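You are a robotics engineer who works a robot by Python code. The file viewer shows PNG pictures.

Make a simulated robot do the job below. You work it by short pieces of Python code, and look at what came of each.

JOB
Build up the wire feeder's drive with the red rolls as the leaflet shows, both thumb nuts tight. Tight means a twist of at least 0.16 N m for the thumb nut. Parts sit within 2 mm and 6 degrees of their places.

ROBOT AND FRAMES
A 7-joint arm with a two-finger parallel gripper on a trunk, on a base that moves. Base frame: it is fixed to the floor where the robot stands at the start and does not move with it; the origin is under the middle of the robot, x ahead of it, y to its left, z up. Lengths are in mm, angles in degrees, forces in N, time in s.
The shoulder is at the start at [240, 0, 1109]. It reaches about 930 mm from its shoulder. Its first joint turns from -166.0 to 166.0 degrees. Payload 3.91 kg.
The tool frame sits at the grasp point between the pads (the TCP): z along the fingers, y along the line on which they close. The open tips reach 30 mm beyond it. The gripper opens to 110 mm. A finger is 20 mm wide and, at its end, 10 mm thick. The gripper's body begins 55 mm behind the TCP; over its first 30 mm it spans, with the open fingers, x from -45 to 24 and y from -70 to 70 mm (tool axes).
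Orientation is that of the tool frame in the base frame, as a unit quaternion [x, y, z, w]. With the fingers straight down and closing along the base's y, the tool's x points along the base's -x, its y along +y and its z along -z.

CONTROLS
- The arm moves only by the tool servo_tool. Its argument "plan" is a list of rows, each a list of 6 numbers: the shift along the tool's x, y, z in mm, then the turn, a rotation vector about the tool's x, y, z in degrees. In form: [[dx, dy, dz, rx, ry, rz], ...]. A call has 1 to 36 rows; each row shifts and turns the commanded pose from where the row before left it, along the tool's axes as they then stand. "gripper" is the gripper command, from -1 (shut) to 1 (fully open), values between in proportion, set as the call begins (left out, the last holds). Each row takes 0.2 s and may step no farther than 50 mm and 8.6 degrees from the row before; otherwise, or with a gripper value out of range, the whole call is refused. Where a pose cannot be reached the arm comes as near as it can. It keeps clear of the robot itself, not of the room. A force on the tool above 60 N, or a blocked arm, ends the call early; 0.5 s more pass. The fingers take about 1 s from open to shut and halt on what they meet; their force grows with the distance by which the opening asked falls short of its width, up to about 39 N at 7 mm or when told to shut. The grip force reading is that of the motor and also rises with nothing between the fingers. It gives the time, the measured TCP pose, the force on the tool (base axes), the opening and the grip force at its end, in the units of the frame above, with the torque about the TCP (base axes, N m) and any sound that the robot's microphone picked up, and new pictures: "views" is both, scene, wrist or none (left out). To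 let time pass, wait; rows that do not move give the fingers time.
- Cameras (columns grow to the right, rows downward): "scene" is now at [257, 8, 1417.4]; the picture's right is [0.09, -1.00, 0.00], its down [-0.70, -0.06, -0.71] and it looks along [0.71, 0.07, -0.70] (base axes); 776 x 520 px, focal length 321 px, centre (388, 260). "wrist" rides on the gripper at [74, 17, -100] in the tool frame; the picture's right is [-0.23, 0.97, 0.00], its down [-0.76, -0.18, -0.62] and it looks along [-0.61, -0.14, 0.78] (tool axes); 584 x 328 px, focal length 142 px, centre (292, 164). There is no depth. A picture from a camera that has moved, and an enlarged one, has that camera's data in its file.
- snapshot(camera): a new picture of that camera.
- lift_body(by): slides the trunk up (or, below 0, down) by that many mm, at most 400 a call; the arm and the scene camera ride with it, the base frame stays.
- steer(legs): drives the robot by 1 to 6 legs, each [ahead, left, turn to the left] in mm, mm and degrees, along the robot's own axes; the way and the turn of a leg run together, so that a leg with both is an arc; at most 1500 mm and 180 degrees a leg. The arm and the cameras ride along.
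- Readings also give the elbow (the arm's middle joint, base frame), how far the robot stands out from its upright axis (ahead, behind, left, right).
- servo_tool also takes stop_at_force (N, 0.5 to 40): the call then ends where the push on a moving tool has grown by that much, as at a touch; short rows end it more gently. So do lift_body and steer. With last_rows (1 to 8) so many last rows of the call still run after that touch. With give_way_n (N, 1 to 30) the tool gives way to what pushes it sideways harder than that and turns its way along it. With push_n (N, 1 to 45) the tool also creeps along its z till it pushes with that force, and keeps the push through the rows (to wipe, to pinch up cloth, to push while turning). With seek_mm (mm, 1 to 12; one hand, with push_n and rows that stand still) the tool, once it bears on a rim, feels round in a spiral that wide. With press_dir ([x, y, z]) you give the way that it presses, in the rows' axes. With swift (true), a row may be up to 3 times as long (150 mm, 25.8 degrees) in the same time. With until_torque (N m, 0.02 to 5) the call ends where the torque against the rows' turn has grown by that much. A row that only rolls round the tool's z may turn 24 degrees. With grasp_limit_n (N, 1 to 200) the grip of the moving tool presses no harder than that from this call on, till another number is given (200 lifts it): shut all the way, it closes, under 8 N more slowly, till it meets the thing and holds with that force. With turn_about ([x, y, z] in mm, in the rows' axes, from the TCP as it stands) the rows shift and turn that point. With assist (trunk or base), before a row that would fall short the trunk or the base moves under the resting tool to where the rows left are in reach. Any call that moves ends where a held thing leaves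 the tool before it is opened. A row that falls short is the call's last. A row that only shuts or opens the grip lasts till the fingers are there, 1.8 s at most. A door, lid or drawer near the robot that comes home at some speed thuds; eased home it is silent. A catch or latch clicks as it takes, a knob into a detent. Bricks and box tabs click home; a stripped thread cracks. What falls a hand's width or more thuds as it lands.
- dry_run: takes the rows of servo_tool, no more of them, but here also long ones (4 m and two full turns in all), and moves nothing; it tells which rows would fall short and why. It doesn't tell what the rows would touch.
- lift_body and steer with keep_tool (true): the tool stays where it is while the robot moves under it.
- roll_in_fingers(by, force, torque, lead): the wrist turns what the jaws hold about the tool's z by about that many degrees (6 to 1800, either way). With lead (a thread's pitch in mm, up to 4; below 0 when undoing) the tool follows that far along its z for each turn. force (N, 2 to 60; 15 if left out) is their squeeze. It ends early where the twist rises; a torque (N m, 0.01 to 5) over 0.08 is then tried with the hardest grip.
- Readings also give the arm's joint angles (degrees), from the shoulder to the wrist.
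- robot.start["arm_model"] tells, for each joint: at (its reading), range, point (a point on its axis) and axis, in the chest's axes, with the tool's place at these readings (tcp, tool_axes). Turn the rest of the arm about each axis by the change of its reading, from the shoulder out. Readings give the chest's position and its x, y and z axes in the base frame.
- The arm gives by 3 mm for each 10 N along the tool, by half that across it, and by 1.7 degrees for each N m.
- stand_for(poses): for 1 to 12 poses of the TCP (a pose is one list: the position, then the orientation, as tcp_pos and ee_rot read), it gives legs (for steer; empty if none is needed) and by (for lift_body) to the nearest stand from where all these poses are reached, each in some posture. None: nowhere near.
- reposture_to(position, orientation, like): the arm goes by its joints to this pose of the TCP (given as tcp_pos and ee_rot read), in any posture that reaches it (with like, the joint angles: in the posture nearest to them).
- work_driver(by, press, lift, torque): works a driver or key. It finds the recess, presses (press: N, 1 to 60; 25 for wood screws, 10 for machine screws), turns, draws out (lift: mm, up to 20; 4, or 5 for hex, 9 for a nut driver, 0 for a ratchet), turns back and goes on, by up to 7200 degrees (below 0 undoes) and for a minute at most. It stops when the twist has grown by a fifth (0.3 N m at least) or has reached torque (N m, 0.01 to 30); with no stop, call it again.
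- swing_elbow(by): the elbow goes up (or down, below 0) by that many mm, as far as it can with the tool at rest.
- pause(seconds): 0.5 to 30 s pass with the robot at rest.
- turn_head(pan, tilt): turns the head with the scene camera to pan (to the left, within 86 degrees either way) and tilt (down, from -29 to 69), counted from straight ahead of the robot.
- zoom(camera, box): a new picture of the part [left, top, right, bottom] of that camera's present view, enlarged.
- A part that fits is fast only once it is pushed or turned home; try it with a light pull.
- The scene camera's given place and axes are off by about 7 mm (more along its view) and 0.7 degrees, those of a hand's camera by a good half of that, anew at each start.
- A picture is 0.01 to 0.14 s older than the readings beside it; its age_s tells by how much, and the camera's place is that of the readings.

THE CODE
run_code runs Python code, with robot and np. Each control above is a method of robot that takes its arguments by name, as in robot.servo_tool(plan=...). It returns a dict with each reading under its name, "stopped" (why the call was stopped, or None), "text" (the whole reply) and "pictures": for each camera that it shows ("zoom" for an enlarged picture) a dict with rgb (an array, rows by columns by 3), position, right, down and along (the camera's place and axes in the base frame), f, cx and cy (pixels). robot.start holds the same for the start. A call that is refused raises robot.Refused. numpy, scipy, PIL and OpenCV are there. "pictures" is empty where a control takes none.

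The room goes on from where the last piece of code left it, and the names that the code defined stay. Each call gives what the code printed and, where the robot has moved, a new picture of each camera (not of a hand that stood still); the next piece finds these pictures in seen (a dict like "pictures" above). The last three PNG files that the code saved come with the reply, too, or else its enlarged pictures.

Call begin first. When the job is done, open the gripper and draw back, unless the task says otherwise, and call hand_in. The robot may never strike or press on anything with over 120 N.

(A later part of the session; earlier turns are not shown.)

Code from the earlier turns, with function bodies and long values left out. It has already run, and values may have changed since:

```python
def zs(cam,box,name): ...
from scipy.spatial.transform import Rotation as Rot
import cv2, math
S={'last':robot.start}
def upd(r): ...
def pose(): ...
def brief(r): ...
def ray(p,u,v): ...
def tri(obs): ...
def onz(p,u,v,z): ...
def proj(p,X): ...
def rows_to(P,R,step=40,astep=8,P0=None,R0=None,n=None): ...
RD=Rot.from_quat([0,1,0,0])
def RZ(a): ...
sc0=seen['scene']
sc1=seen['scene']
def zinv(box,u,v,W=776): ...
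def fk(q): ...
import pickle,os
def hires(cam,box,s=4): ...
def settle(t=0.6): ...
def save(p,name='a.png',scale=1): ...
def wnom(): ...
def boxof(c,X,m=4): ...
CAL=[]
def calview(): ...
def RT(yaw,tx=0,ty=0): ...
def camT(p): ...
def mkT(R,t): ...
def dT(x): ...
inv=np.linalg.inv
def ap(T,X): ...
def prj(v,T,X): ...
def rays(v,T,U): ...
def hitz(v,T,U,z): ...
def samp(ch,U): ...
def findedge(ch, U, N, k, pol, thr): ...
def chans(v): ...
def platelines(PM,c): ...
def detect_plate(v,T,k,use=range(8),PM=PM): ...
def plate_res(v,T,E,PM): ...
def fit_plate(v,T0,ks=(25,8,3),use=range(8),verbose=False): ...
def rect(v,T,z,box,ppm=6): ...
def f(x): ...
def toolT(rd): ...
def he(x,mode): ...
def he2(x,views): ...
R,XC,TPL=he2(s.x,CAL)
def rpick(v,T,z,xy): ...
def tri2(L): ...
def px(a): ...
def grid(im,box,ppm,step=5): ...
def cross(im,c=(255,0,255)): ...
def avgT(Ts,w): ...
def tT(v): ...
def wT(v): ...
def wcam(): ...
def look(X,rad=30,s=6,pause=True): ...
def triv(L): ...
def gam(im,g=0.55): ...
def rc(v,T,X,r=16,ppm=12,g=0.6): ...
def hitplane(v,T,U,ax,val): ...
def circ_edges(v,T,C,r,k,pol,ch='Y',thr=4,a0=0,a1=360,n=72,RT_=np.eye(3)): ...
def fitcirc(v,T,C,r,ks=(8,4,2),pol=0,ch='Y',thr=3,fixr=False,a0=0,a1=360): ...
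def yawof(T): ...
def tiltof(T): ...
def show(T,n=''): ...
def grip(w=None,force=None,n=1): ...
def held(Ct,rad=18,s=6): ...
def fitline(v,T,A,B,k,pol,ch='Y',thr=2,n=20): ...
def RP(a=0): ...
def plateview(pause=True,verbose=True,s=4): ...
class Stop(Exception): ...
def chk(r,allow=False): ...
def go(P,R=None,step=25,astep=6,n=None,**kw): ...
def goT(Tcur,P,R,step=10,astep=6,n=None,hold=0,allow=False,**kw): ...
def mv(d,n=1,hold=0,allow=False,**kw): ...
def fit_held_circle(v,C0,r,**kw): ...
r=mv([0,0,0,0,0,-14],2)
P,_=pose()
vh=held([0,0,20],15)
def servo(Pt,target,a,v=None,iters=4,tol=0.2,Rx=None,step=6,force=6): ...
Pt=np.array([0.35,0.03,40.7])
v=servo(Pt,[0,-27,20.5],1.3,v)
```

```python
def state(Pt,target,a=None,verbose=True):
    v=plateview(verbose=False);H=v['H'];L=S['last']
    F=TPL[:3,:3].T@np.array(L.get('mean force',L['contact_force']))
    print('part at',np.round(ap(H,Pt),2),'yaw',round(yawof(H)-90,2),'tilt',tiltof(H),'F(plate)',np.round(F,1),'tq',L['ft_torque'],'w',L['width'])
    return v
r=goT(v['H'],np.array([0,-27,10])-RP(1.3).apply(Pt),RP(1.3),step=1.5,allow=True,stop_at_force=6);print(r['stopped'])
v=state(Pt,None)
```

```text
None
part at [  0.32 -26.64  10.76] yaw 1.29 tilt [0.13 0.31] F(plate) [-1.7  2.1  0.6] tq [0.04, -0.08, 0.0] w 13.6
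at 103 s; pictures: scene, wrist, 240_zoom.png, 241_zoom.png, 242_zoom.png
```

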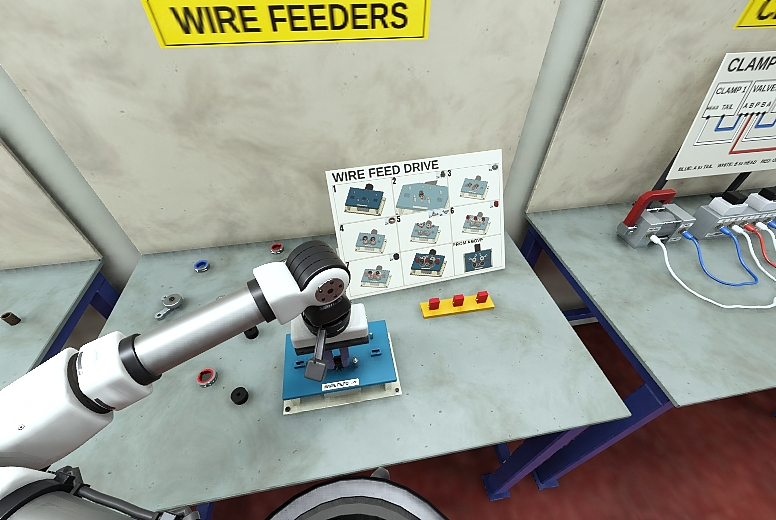

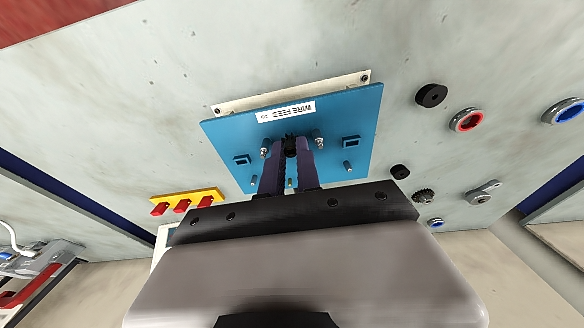

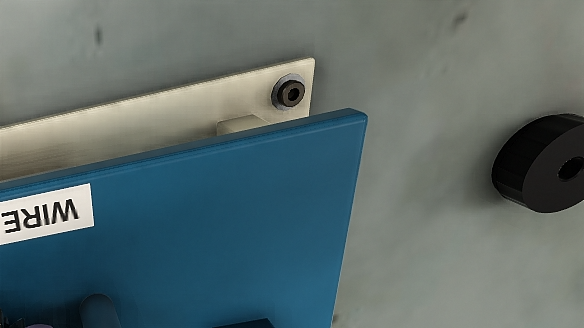

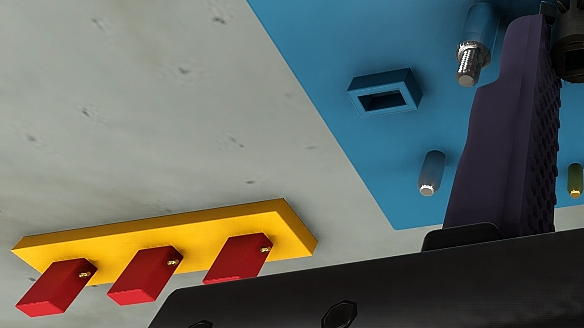

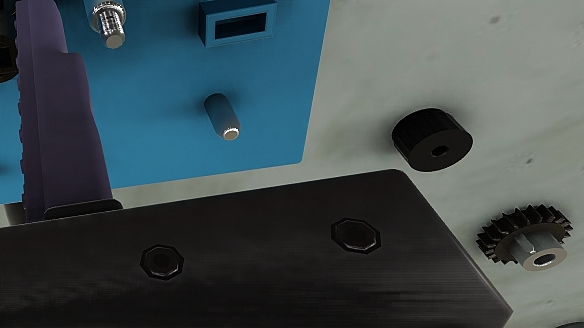

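```python
def mvP(d,H,n=1,**kw): return mv(H[:3,:3].T@np.array(d,float),n,**kw)
r=mvP([-0.25,0.3,-14],v['H'],10,allow=True,stop_at_force=8);print(r['stopped']);brief(r)
v=state(Pt,None)
vh=held([0,0,20],15);print(fit_held_circle(vh,[0.3,0,19.7],7.64,ks=(3,2)))
save(gam(vh['rgb']),'a.png')
```

```text
stopped in row 10: the force on the tool changed by as much as was asked; the commanded pose now lies on the row's line, as far along as the tool got
{'stopped': "stopped in row 10: the force on the tool changed by as much as was asked; the commanded pose now lies on the row's line, as far along as the tool got", 'time_s': 105.4, 'tcp_pos': [746.4, -46.8, 902.1], 'ee_rot': [0.043, 0.999, -0.002, 0.0], 'contact_force': [0.3, -0.7, 0.6], 'ft_torque': [-0.02, 0.0, 0.0], 'width': 13.6, 'grasp_force': 38.7, 'joint angles': [-74.6, 87.2, 88.5, 140.3, 90.5, 92.9, 112.3]}
part at [ 7.000e-02 -2.662e+01 -2.000e-02] yaw 1.27 tilt [0.31 0.22] F(plate) [0.4 2.3 0.2] tq [-0.02, -0.06, 0.01] w 13.6
(array([ 0.54,  0.1 , 19.26]), 43, 0.019)
at 107 s; pictures: scene, wrist, a.png
```

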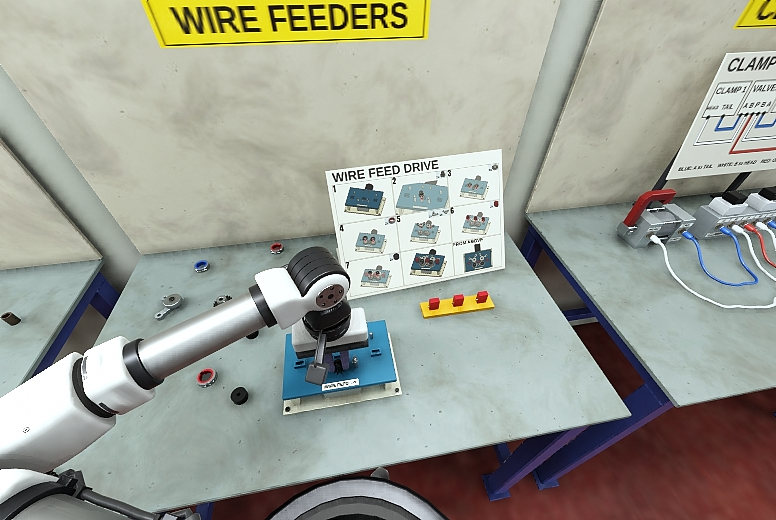

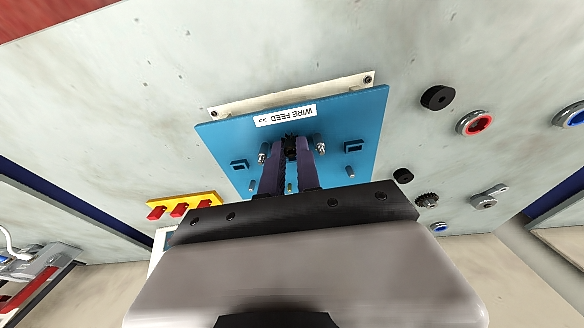

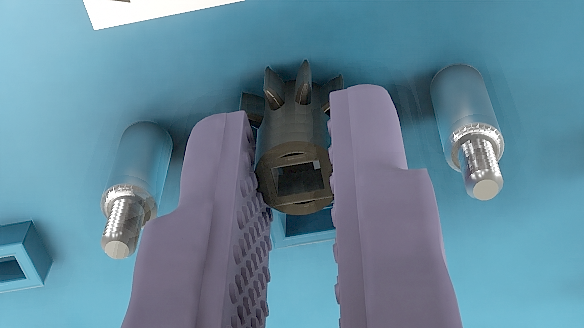

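```python
grip(20);settle(0.5)
mv([0,0,-45],9,stop_at_force=6)
grip(70)
va=plateview();CAL.append(va)
go(ap(TPL,[-20,-27,85]),RZ(80),step=20)
vb=plateview();CAL.append(vb)
for v in(va,vb): print(fitcirc(v,v['T'],[0,-27,21.1],7.64,ks=(4,2)))
save(np.vstack([np.hstack([rc(v,v['T'],[0,-27,z],16,14) for v in(va,vb)]) for z in(21.1,0)]),'a.png')
```

```text
[24, 35, 25, 55, 6, 6, 18, 18] med res 0.06
hand in plate [  1.1  -26.4   85.13] yaw 91.26 tilt [ 0.16 -0.28]
  vs readings [ 0.49 -0.22  0.73]
[26, 34, 30, 53, 6, 6, 18, 18] med res 0.08
hand in plate [-21.19 -27.17  86.13] yaw 176.21 tilt [-0.11  0.15]
  vs readings [-0.47 -0.3  -0.1 ]
(array([ -0.05806659, -26.80864529,  21.1       ]), np.float64(7.630929241349878), 52, 0.04531985738521449)
(array([ -0.404859  , -27.16195903,  21.1       ]), np.float64(7.625249967553969), 63, 0.016807540569376833)
at 116 s; pictures: scene, wrist, a.png
```

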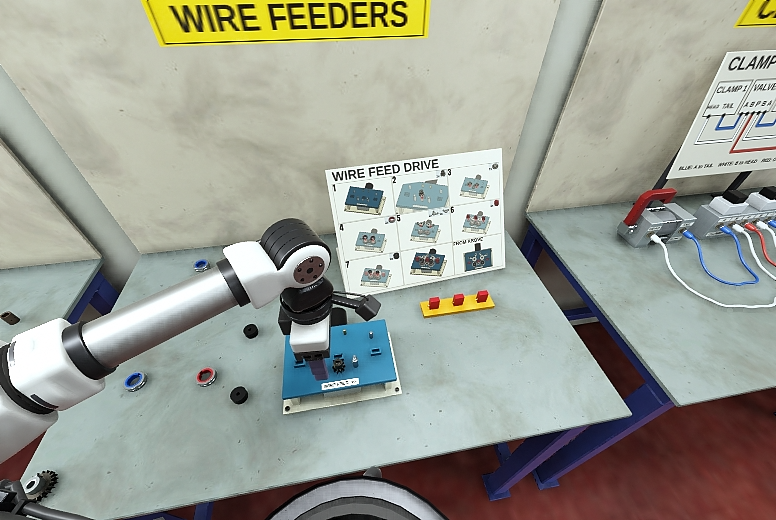

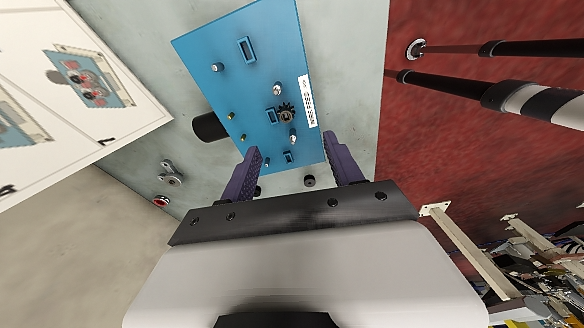

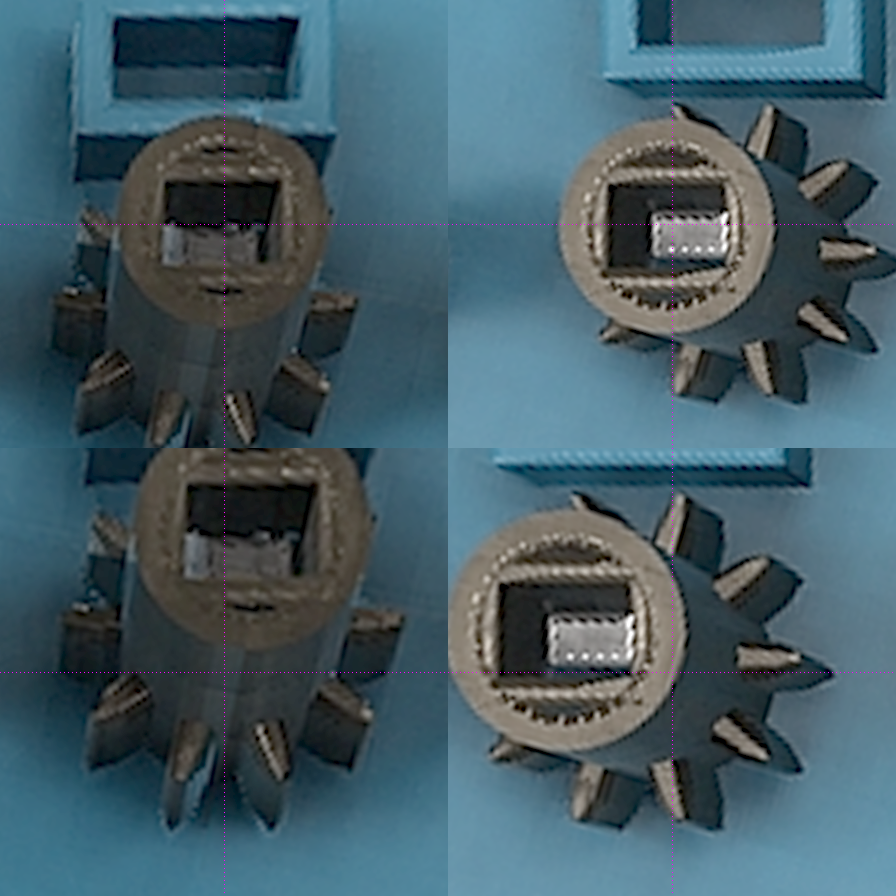

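```python
ZT=799.0
go([740,-120,1000],RZ(20))
go([800,-320,1000],RT(-5,0,0))
Rl=Rot.from_euler('z',-5,degrees=True)*Rot.from_euler('y',-35,degrees=True)*RD
print(Rl.apply([0,0,1]))
print(robot.dry_run(plan=rows_to([840,-320,960],Rl))['text'])
go([840,-320,960],Rl);settle()
vl=hires('wrist',[146,20,438,184],4);save(vl,'a.png')
```

```text
[ 0.5713938  -0.04999048 -0.81915204]
every row is in reach
at 122 s; pictures: scene, wrist, a.png
```

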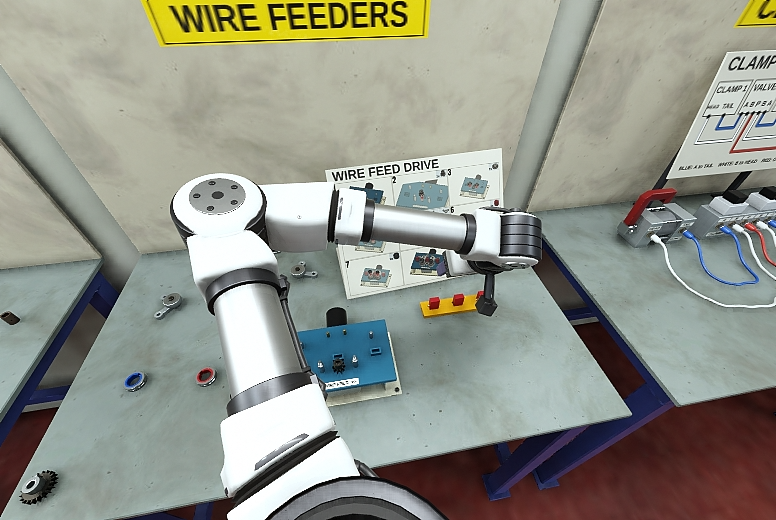

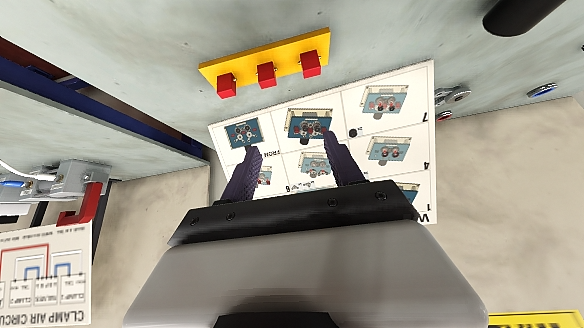

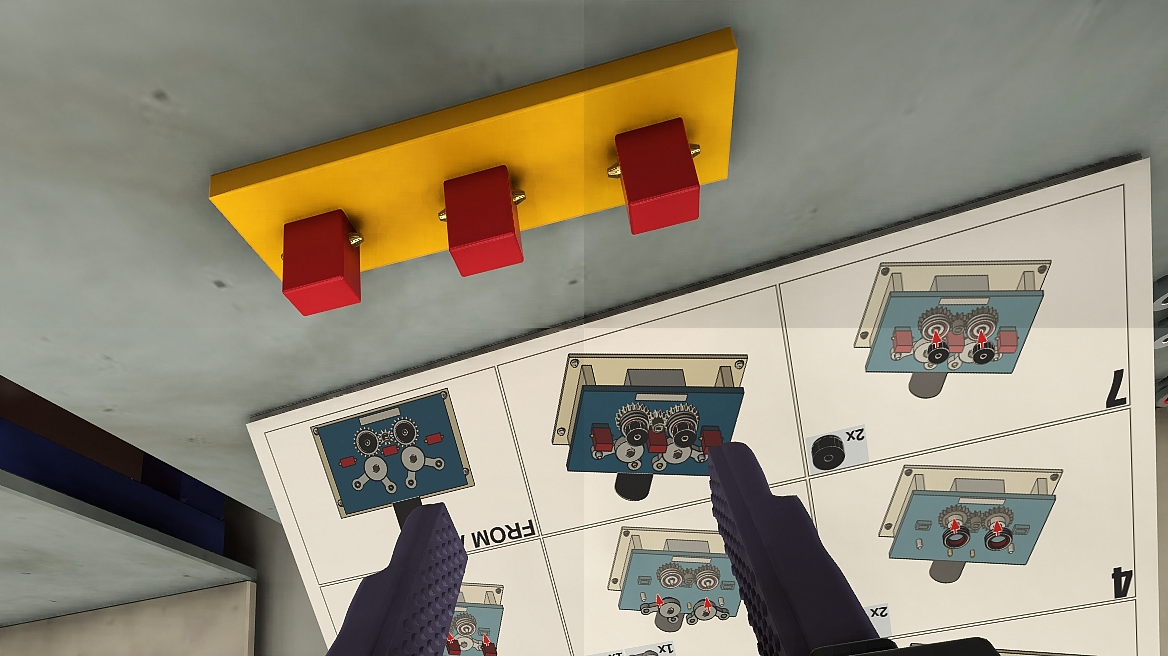

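```python
vl['W']=wT(vl)
print(hitz(vl,vl['W'],[1150,158],ZT+3),hitz(vl,vl['W'],[247,422],ZT+3))
for a,b in (((462,138),(326,171)),((636,147),(501,150)),((449,250),(347,301)),((608,265),(506,270))): print(tri([(sc0,*a),(sc1,*b)]))
```

```text
[948.48636924 -91.58636531 802.        ] [ 936.39408727 -518.18477788  802.        ]
(array([1120.25434505, -110.7817492 , 1041.84027662]), array([2.37, 2.37]))
(array([1084.44843571, -539.18366214, 1049.50245718]), array([2.81, 2.81]))
(array([925.92460414, -97.67273341, 807.70726461]), array([3.43, 3.43]))
(array([ 907.48311398, -517.48320603,  804.04783598]), array([3.6, 3.6]))
at 122 s; pictures: none, as the robot has not moved
```

```python
go([790,-320,1000],RZ(-5),gripper=-0.9)
go([800,-320,1000],RZ(85))
go([880,-330,960],RZ(85),step=15,stop_at_force=5);settle()
vl=hires('wrist',[0,30,194,194],6);save(np.rot90(vl['rgb'],-1).copy(),'a.png')
```

```text
tile mismatch 0.5 0.0
tile mismatch 1.699999999999818 0.6000000000000227
tile mismatch 0.5 0.2999999999999545
tile mismatch 0.0 0.6000000000000227
tile mismatch 0.5 0.6000000000000227
at 132 s; pictures: scene, wrist, a.png
```

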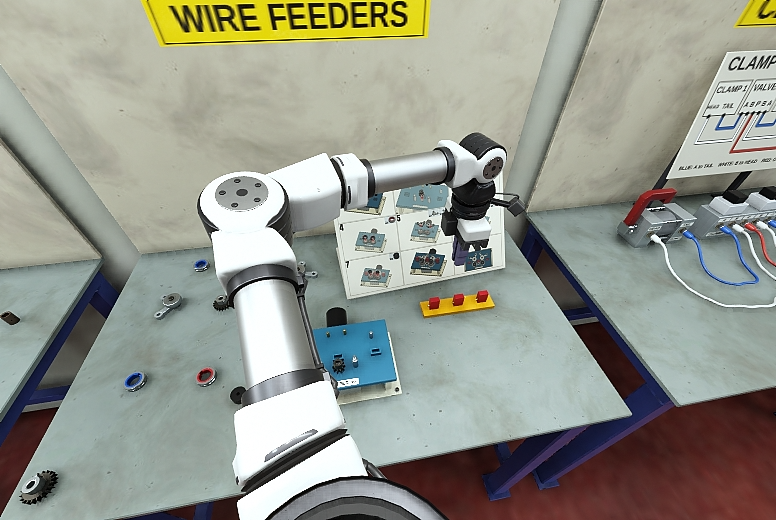

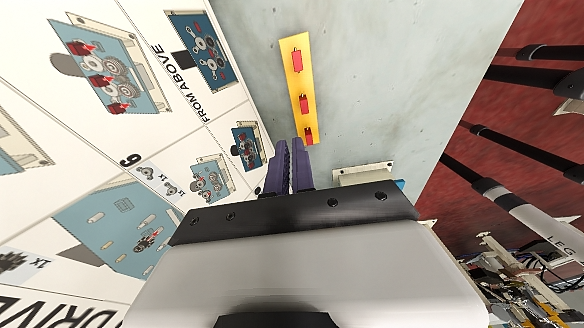

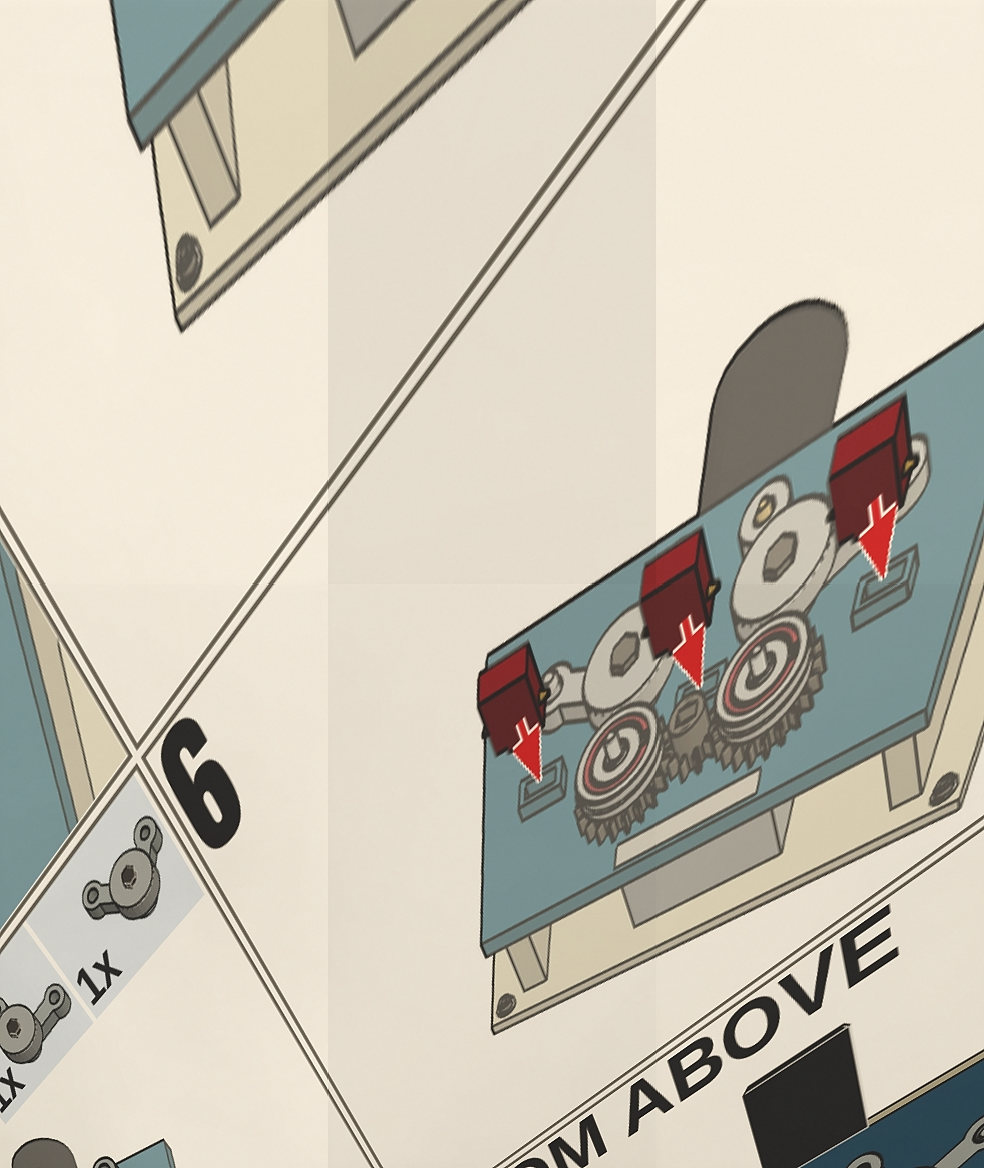

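```python
def hires(cam,box,s=4):
    W,H=(584,328) if cam=='wrist' else (776,520)
    w,h=W/s,H/s
    nx=max(1,int(np.ceil((box[2]-box[0])/w-1e-6)));ny=max(1,int(np.ceil((box[3]-box[1])/h-1e-6)))
    x0=(box[0]+box[2])/2-nx*w/2;y0=(box[1]+box[3])/2-ny*h/2
    x0=float(np.clip(round(x0),0,np.floor(W-nx*w)));y0=float(np.clip(round(y0),0,np.floor(H-ny*h)))
    img=np.zeros((ny*H,nx*W,3),np.uint8);out=None
    for j in range(ny):
        for i in range(nx):
            p=robot.zoom(camera=cam,box=[x0+i*w,y0+j*h,x0+(i+1)*w,y0+(j+1)*h])['pictures']['zoom'];im=p['rgb']
            if out is None: out=dict(p)
            else:
                k=p['f']/out['f'];ox=p['cx']-k*(out['cx']-i*W);oy=p['cy']-k*(out['cy']-j*H)
                if abs(k-1)>1e-5 or abs(ox)>0.05 or abs(oy)>0.05:
                    im=cv2.warpAffine(im,np.array([[k,0,ox+.5*k-.5],[0,k,oy+.5*k-.5]]),(W,H),flags=cv2.INTER_CUBIC|cv2.WARP_INVERSE_MAP,borderMode=cv2.BORDER_REPLICATE)
            img[j*H:(j+1)*H,i*W:(i+1)*W]=im
    out['rgb']=img;out['cam']=cam
    L=S['last'];out['rd']={k:v for k,v in L.items() if k not in('pictures','text','arm_model')}
    return out
p=zs('wrist',[0,60,110,190],'x.png');save(np.rot90(p['rgb'],-1).copy(),'x.png');os.remove('x.png')
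go([882,-190,960],RZ(85),step=15,stop_at_force=5);settle()
vl=hires('wrist',[35,20,180,130],4);save(np.rot90(vl['rgb'],-1).copy(),'a.png',1.5)
go([885,-50,960],RZ(85),step=15,stop_at_force=5);settle()
vl=hires('wrist',[35,20,180,130],4);save(np.rot90(vl['rgb'],-1).copy(),'b.png',1.5)
```

```text
at 145 s; pictures: scene, wrist, a.png, b.png
```

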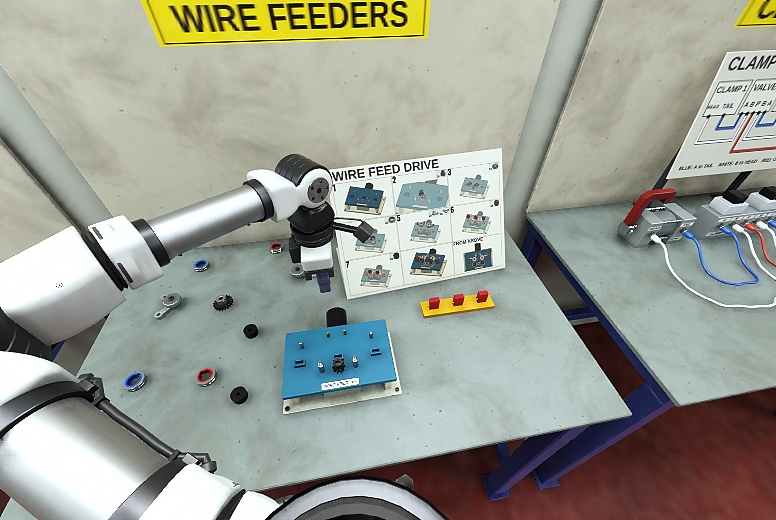

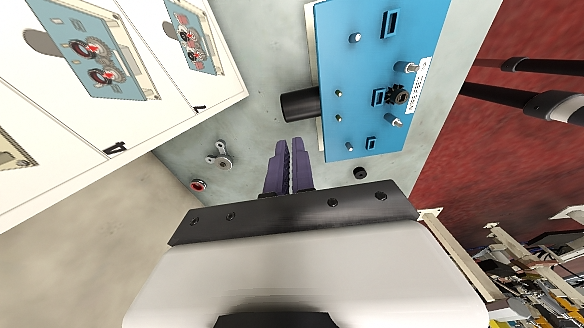

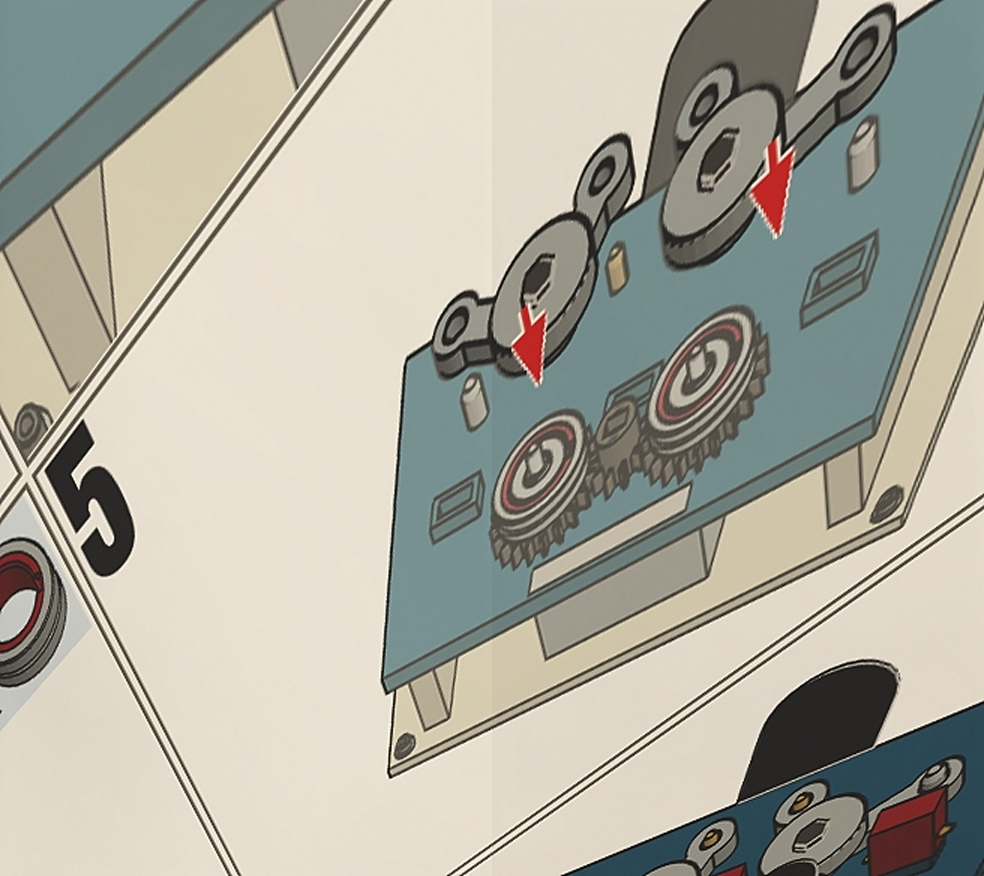

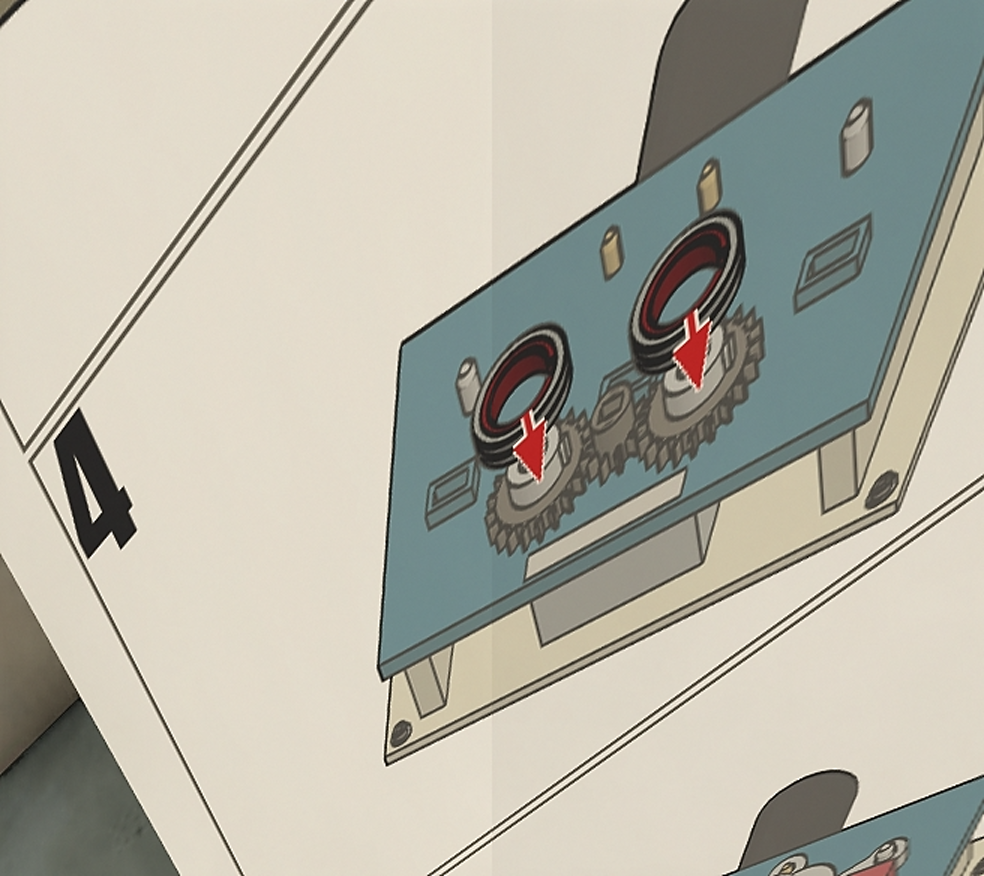

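```python
Xg=np.array([1015,185,821.])
go([930,100,960],RZ(70),gripper=0.1)
go([1015,200,885],RZ(100));v2=look(Xg,30,4);brief(S['last'])
go([1025,190,885],RZ(20));v1=look(Xg,30,4);brief(S['last'])
save(v1,'a.png');save(v2,'b.png')
```

```text
{'stopped': None, 'time_s': 149.5, 'tcp_pos': [1016.5, 197.5, 888.7], 'ee_rot': [0.766, -0.643, 0.001, 0.0], 'contact_force': [0.1, -0.6, 0.6], 'ft_torque': [0.01, 0.04, -0.01], 'width': 60.7, 'grasp_force': 0.2, 'joint angles': [-64.4, 93.1, 96.9, 71.9, 84.8, 84.4, 65.8]}
{'stopped': None, 'time_s': 153.3, 'tcp_pos': [1025.0, 191.3, 882.5], 'ee_rot': [-0.176, 0.984, -0.002, -0.002], 'contact_force': [0.3, 0.2, 0.9], 'ft_torque': [0.0, 0.04, 0.02], 'width': 60.7, 'grasp_force': 0.1, 'joint angles': [-62.8, 91.7, 96.0, 69.9, 86.2, 85.0, 145.8]}
at 153 s; pictures: scene, wrist, a.png, b.png
```

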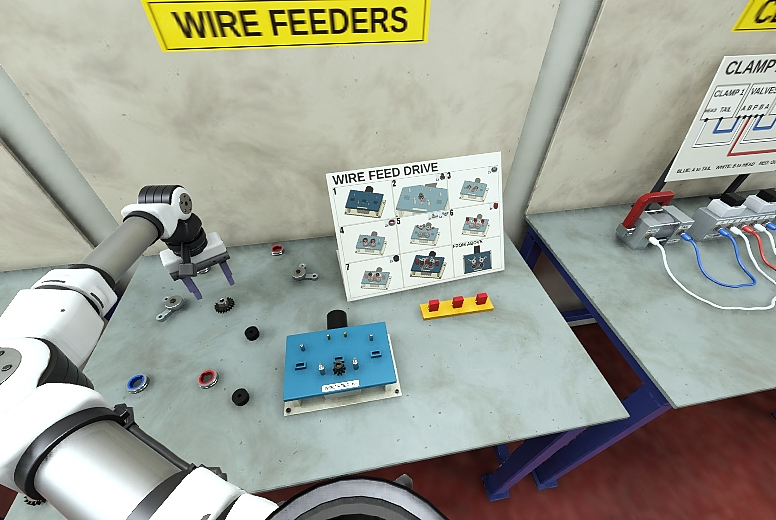

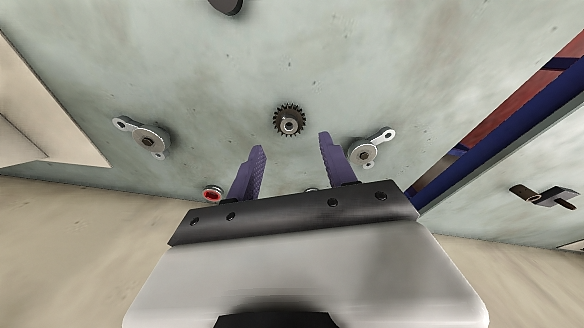

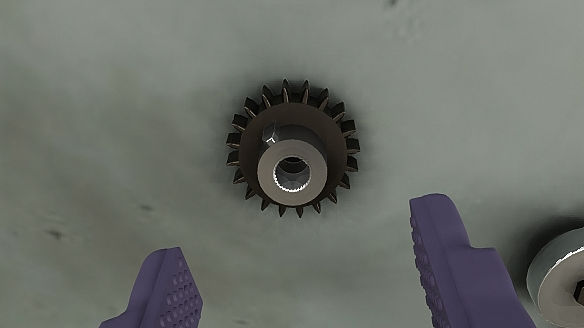

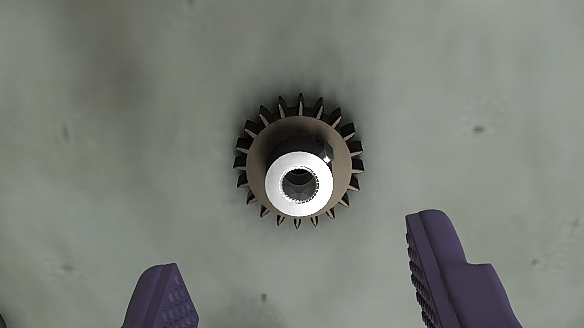

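```python
Xg,e=triv([(v1,(292.5,173)),(v2,(299,184))]);print(Xg,e)
def circ2(views,C,r,**kw):
    C=np.array(C,float)
    for it in range(2):
        L=[];rs=[]
        for v in views:
            c,rr,n,e=fitcirc(v,v['W'],C,r,**kw);o=v['W'][:3,3];L.append((o,(c-o)/np.linalg.norm(c-o)));rs.append((rr,n,e,o[2]-c[2]))
        Cn,e=tri2(L);R=[a[0]*(a[3]-(Cn[2]-C[2]))/a[3] for a in rs];C=Cn;r=np.mean(R)
    return np.round(C,2),np.round(R,3),e,[(a[1],round(a[2],3)) for a in rs]
res=circ2([v1,v2],Xg,11,ks=(5,3,2),pol=1);print(res);Xg=res[0]
print(circ2([v1,v2],[Xg[0],Xg[1],809],17.6,ks=(3,2),pol=0))
save(np.vstack([np.hstack([rc(v,v['W'],[Xg[0],Xg[1],z],25,10) for v in(v1,v2)]) for z in(Xg[2],ZT)]),'a.png')
```

```text
[1014.82165721  188.78436376  820.5240252 ] [0. 0.]
(array([1014.77,  188.78,  821.36]), array([10.714, 10.717]), array([0.05, 0.05]), [(72, 0.017), (72, 0.015)])
(array([1014.78,  188.79,  809.25]), array([17.621, 17.585]), array([0.08, 0.08]), [(54, 0.038), (61, 0.024)])
at 153 s; pictures: a.png
```

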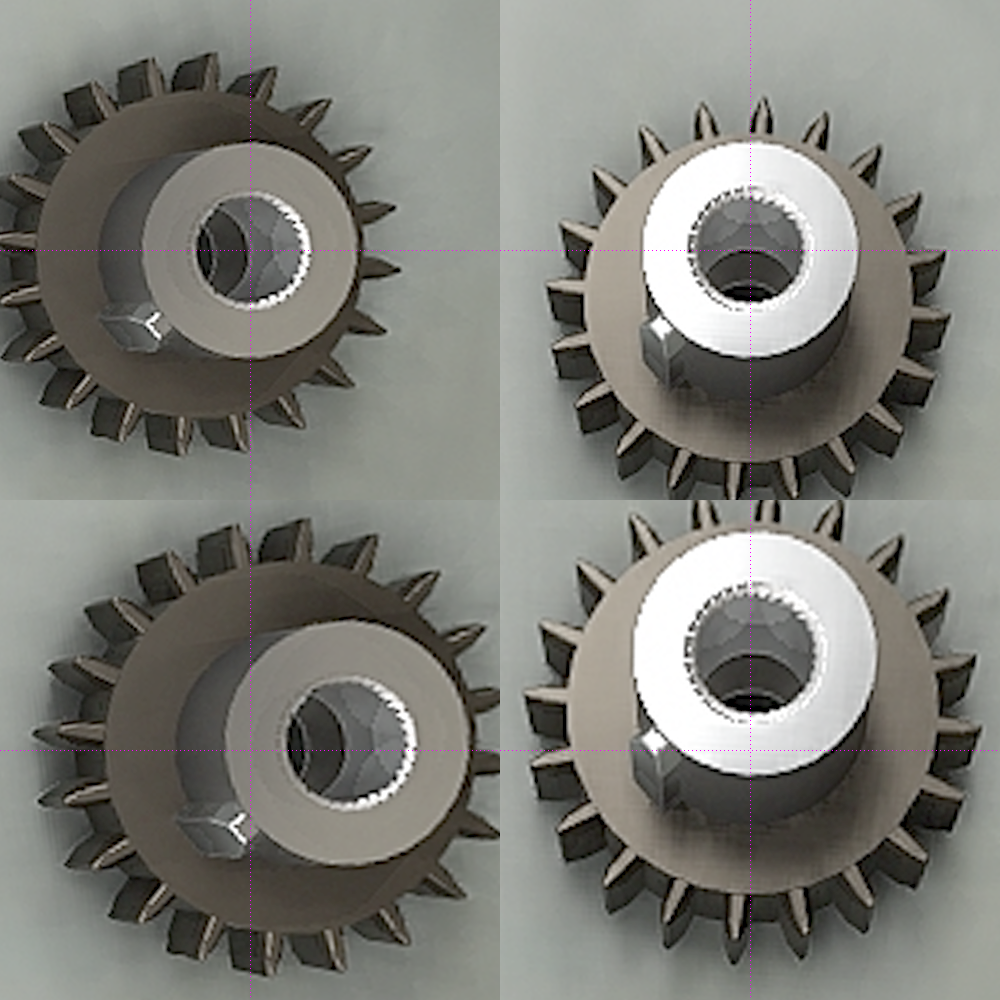

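```python
def polar(v,T,C,r0,r1,nr=40,na=720,ch=None):
    a=np.radians(np.arange(na)*360/na);rr=np.linspace(r0,r1,nr)
    X=np.stack([C[0]+rr[:,None]*np.cos(a),C[1]+rr[:,None]*np.sin(a),np.full((nr,na),C[2])],-1);U=(prj(v,T,X)-.5).astype(np.float32)
    return cv2.remap(v['rgb'],U[...,0],U[...,1],cv2.INTER_CUBIC)
def align(X,r,zs_,yaw,pol=1,ks=(8,4,2),rad=24,ch='Y',dx=0,dy=0,s=6):
    X=np.array(X,float)
    for z in zs_:
        v=look(X,rad,s);C,rr,n,e=fitcirc(v,v['W'],X,r,ks=ks,pol=pol,ch=ch);X=C
        print('C',np.round(C,2),'r',round(rr,3),n,round(e,3),'in tool',np.round(ap(inv(tT(v)),C),2))
        if abs(rr-r)>0.3: raise Stop('fit')
        if z is not None: goT(tT(v),np.array([C[0],C[1],z])-RZ(yaw).apply([dx,dy,0]),RZ(yaw),step=4,stop_at_force=4)
    return X,v
go([Xg[0],Xg[1],866],RZ(37),step=10,gripper=32/55-1)
Xg,v=align(Xg,10.71,[854,840.8,None],37)
brief(S['last']);save(gam(v['rgb']),'a.png')
```

```text
C [1014.57  188.88  821.36] r 10.726 72 0.015 in tool [-0.75 -2.18 44.25]
C [1016.2   190.64  821.36] r 10.832 72 0.016 in tool [-0.75  0.44 35.35]
C [1015.59  189.27  821.36] r 10.674 72 0.016 in tool [ 0.71 -0.03 18.71]
{'stopped': None, 'time_s': 158.2, 'tcp_pos': [1016.9, 189.4, 838.9], 'ee_rot': [-0.319, 0.948, -0.001, -0.001], 'contact_force': [-1.2, -0.7, 2.4], 'ft_torque': [-0.05, -0.02, -0.03], 'width': 31.8, 'grasp_force': 0.2, 'joint angles': [-63.7, 88.9, 98.7, 71.8, 88.1, 81.5, 127.6]}
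at 158 s; pictures: scene, wrist, a.png
```

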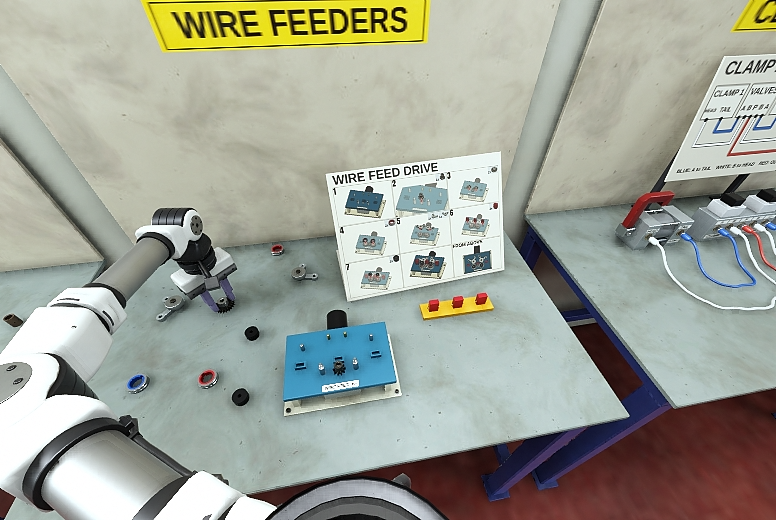

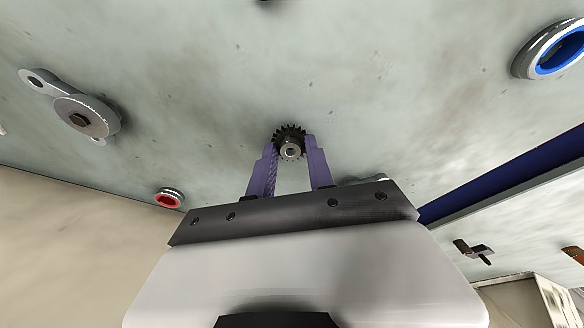

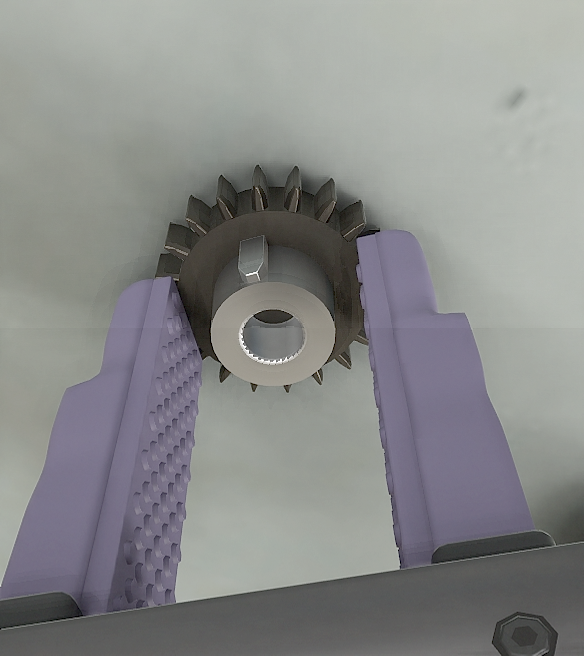

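```python
RG=10.68
mv([0.5,0,-1.1],1,hold=1)
r=grip(None);brief(r)
r=mv([0,0,-8],4);brief(r)
vh=held([0,0,20],24);Ch,n,e=fit_held_circle(vh,[0.4,0,19.5],RG,ks=(5,3,2),pol=1);print(Ch,n,e)
print(fit_held_circle(vh,Ch+[0,0,12],17.55,ks=(3,2),pol=0))
pl=polar(vh,XC,Ch+[0,0,12],9,24,150,1440);pl2=polar(vh,XC,Ch+[0,0,22],9,24,150,1440);pl3=polar(vh,XC,Ch+[0,0,0],9,24,150,1440)
im=np.vstack([np.roll(p_,360,1)[:,:1440] for p_ in(pl3,pl,pl2)]);im=gam(im);im[::3,360]=(255,0,255);im[::3,1080]=(255,0,255)
save(im,'a.png');save(rc(vh,XC,Ch+[0,0,12],25,14),'b.png')
```

```text
{'stopped': None, 'time_s': 159.5, 'tcp_pos': [1016.7, 189.4, 839.0], 'ee_rot': [-0.32, 0.947, 0.0, -0.001], 'contact_force': [-0.4, -0.2, 0.3], 'ft_torque': [-0.04, 0.03, -0.01], 'width': 20.8, 'grasp_force': 38.6, 'joint angles': [-63.7, 88.9, 98.7, 71.9, 88.2, 81.6, 127.5]}
{'stopped': None, 'time_s': 160.7, 'tcp_pos': [1014.9, 189.4, 847.8], 'ee_rot': [-0.32, 0.947, 0.0, -0.001], 'contact_force': [-0.6, -0.4, -0.5], 'ft_torque': [0.01, -0.01, -0.01], 'width': 20.8, 'grasp_force': 38.8, 'joint angles': [-63.8, 89.5, 98.4, 72.1, 87.8, 82.1, 127.4]}
[ 0.55  0.2  18.79] 38 0.019
(array([ 0.88,  0.31, 30.14]), 24, 0.099)
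at 161 s; pictures: scene, wrist, a.png, b.png
```

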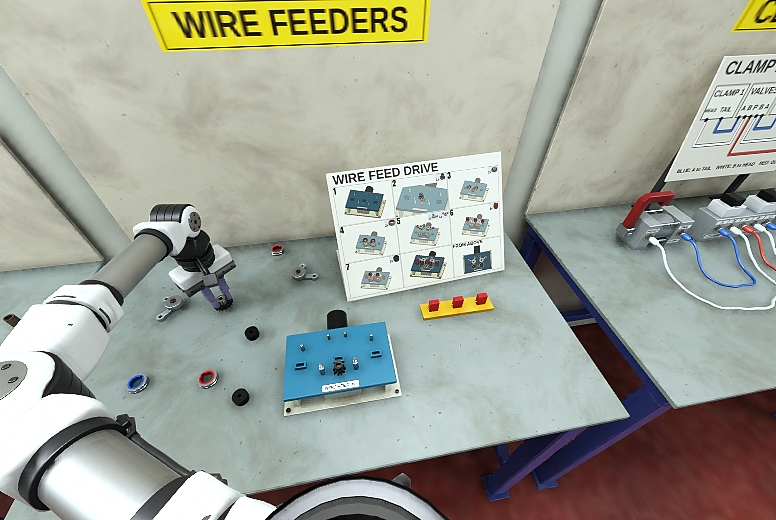

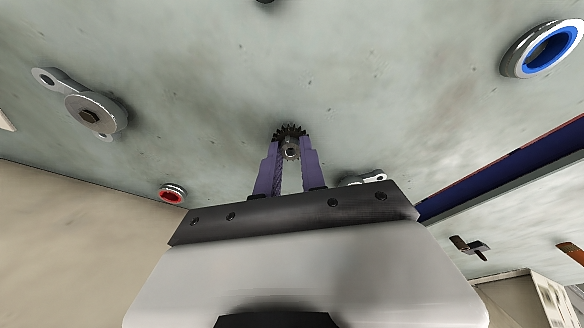

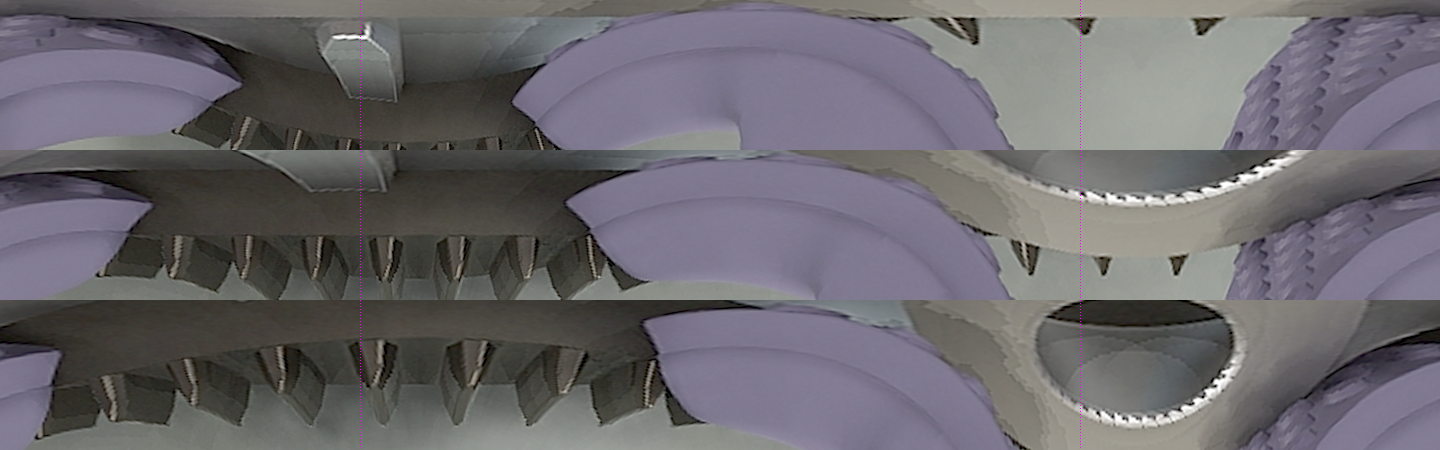

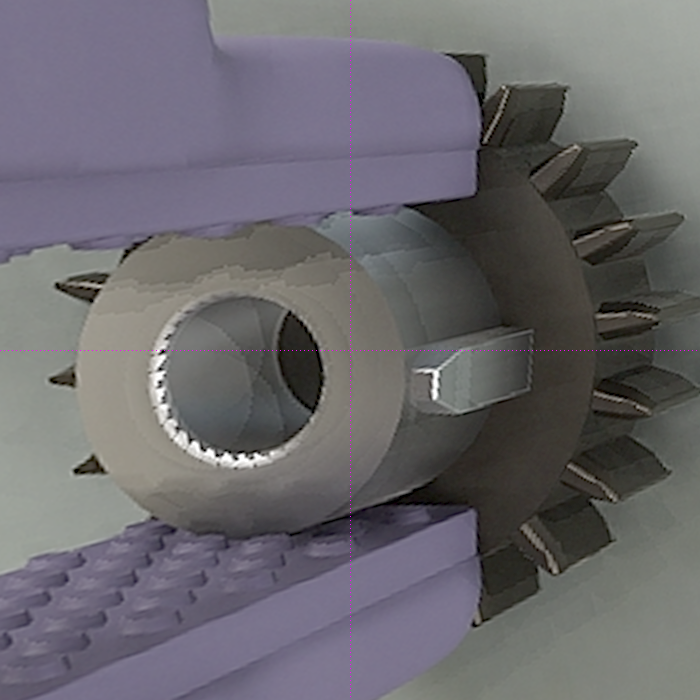

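```python
for v in CAL: v['W0']=v.get('W')
def circP(views,C,r,**kw):
    vs=[dict(v,W=v['T']) for v in views];return circ2(vs,C,r,**kw)
for n,C,r,ids in (('stL',[-30.4,-27,34],2.2,(8,3,10,9,11)),('stR',[30.4,-27,34],2.2,(8,3,4,9,11))):
    print(n,circP([CAL[i] for i in ids],C,r,ks=(2,1.5),pol=1))
P,_=pose()
go([P[0],P[1],960],RZ(37),step=10)
go(ap(TPL,[-30.4,-27,95]),RZ(-6.26+87),step=14,astep=4)
brief(S['last'])
v=plateview();save(v,'a.png');CAL.append(v)
vh=held([0,0,20],24);print(fit_held_circle(vh,Ch,RG,ks=(3,2),pol=0))
```

```text
stL (array([-30.4, -27.1,  33.3]), array([2.05 , 2.041, 2.021, 2.033, 2.021]), array([0.04, 0.04, 0.09, 0.09, 0.03]), [(72, 0.027), (72, 0.022), (72, 0.013), (72, 0.023), (72, 0.032)])
stR (array([ 31.  , -29.34,  34.04]), array([5.382, 4.166, 3.625, 4.778, 5.017]), array([0.67, 0.12, 0.67, 0.46, 0.27]), [(10, 0.043), (17, 0.12), (17, 0.079), (9, 0.03), (13, 0.159)])
{'stopped': None, 'time_s': 169.6, 'tcp_pos': [749.0, -16.8, 954.8], 'ee_rot': [-0.649, 0.761, 0.001, 0.002], 'contact_force': [0.0, 0.1, -1.0], 'ft_torque': [-0.03, -0.04, 0.06], 'width': 20.8, 'grasp_force': 39.1, 'joint angles': [-81.1, 106.6, 85.4, 139.2, 75.8, 80.6, 34.3]}
[18, 12, 42, 52, 6, 6, 18, 18] med res 0.06
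hand in plate [-29.47 -27.42  93.78] yaw 177.13 tilt [-0.27  0.15]
  vs readings [0.11 0.59 0.61]
(array([ 0.62,  0.23, 18.67]), 63, 0.016)
at 171 s; pictures: scene, wrist, a.png
```

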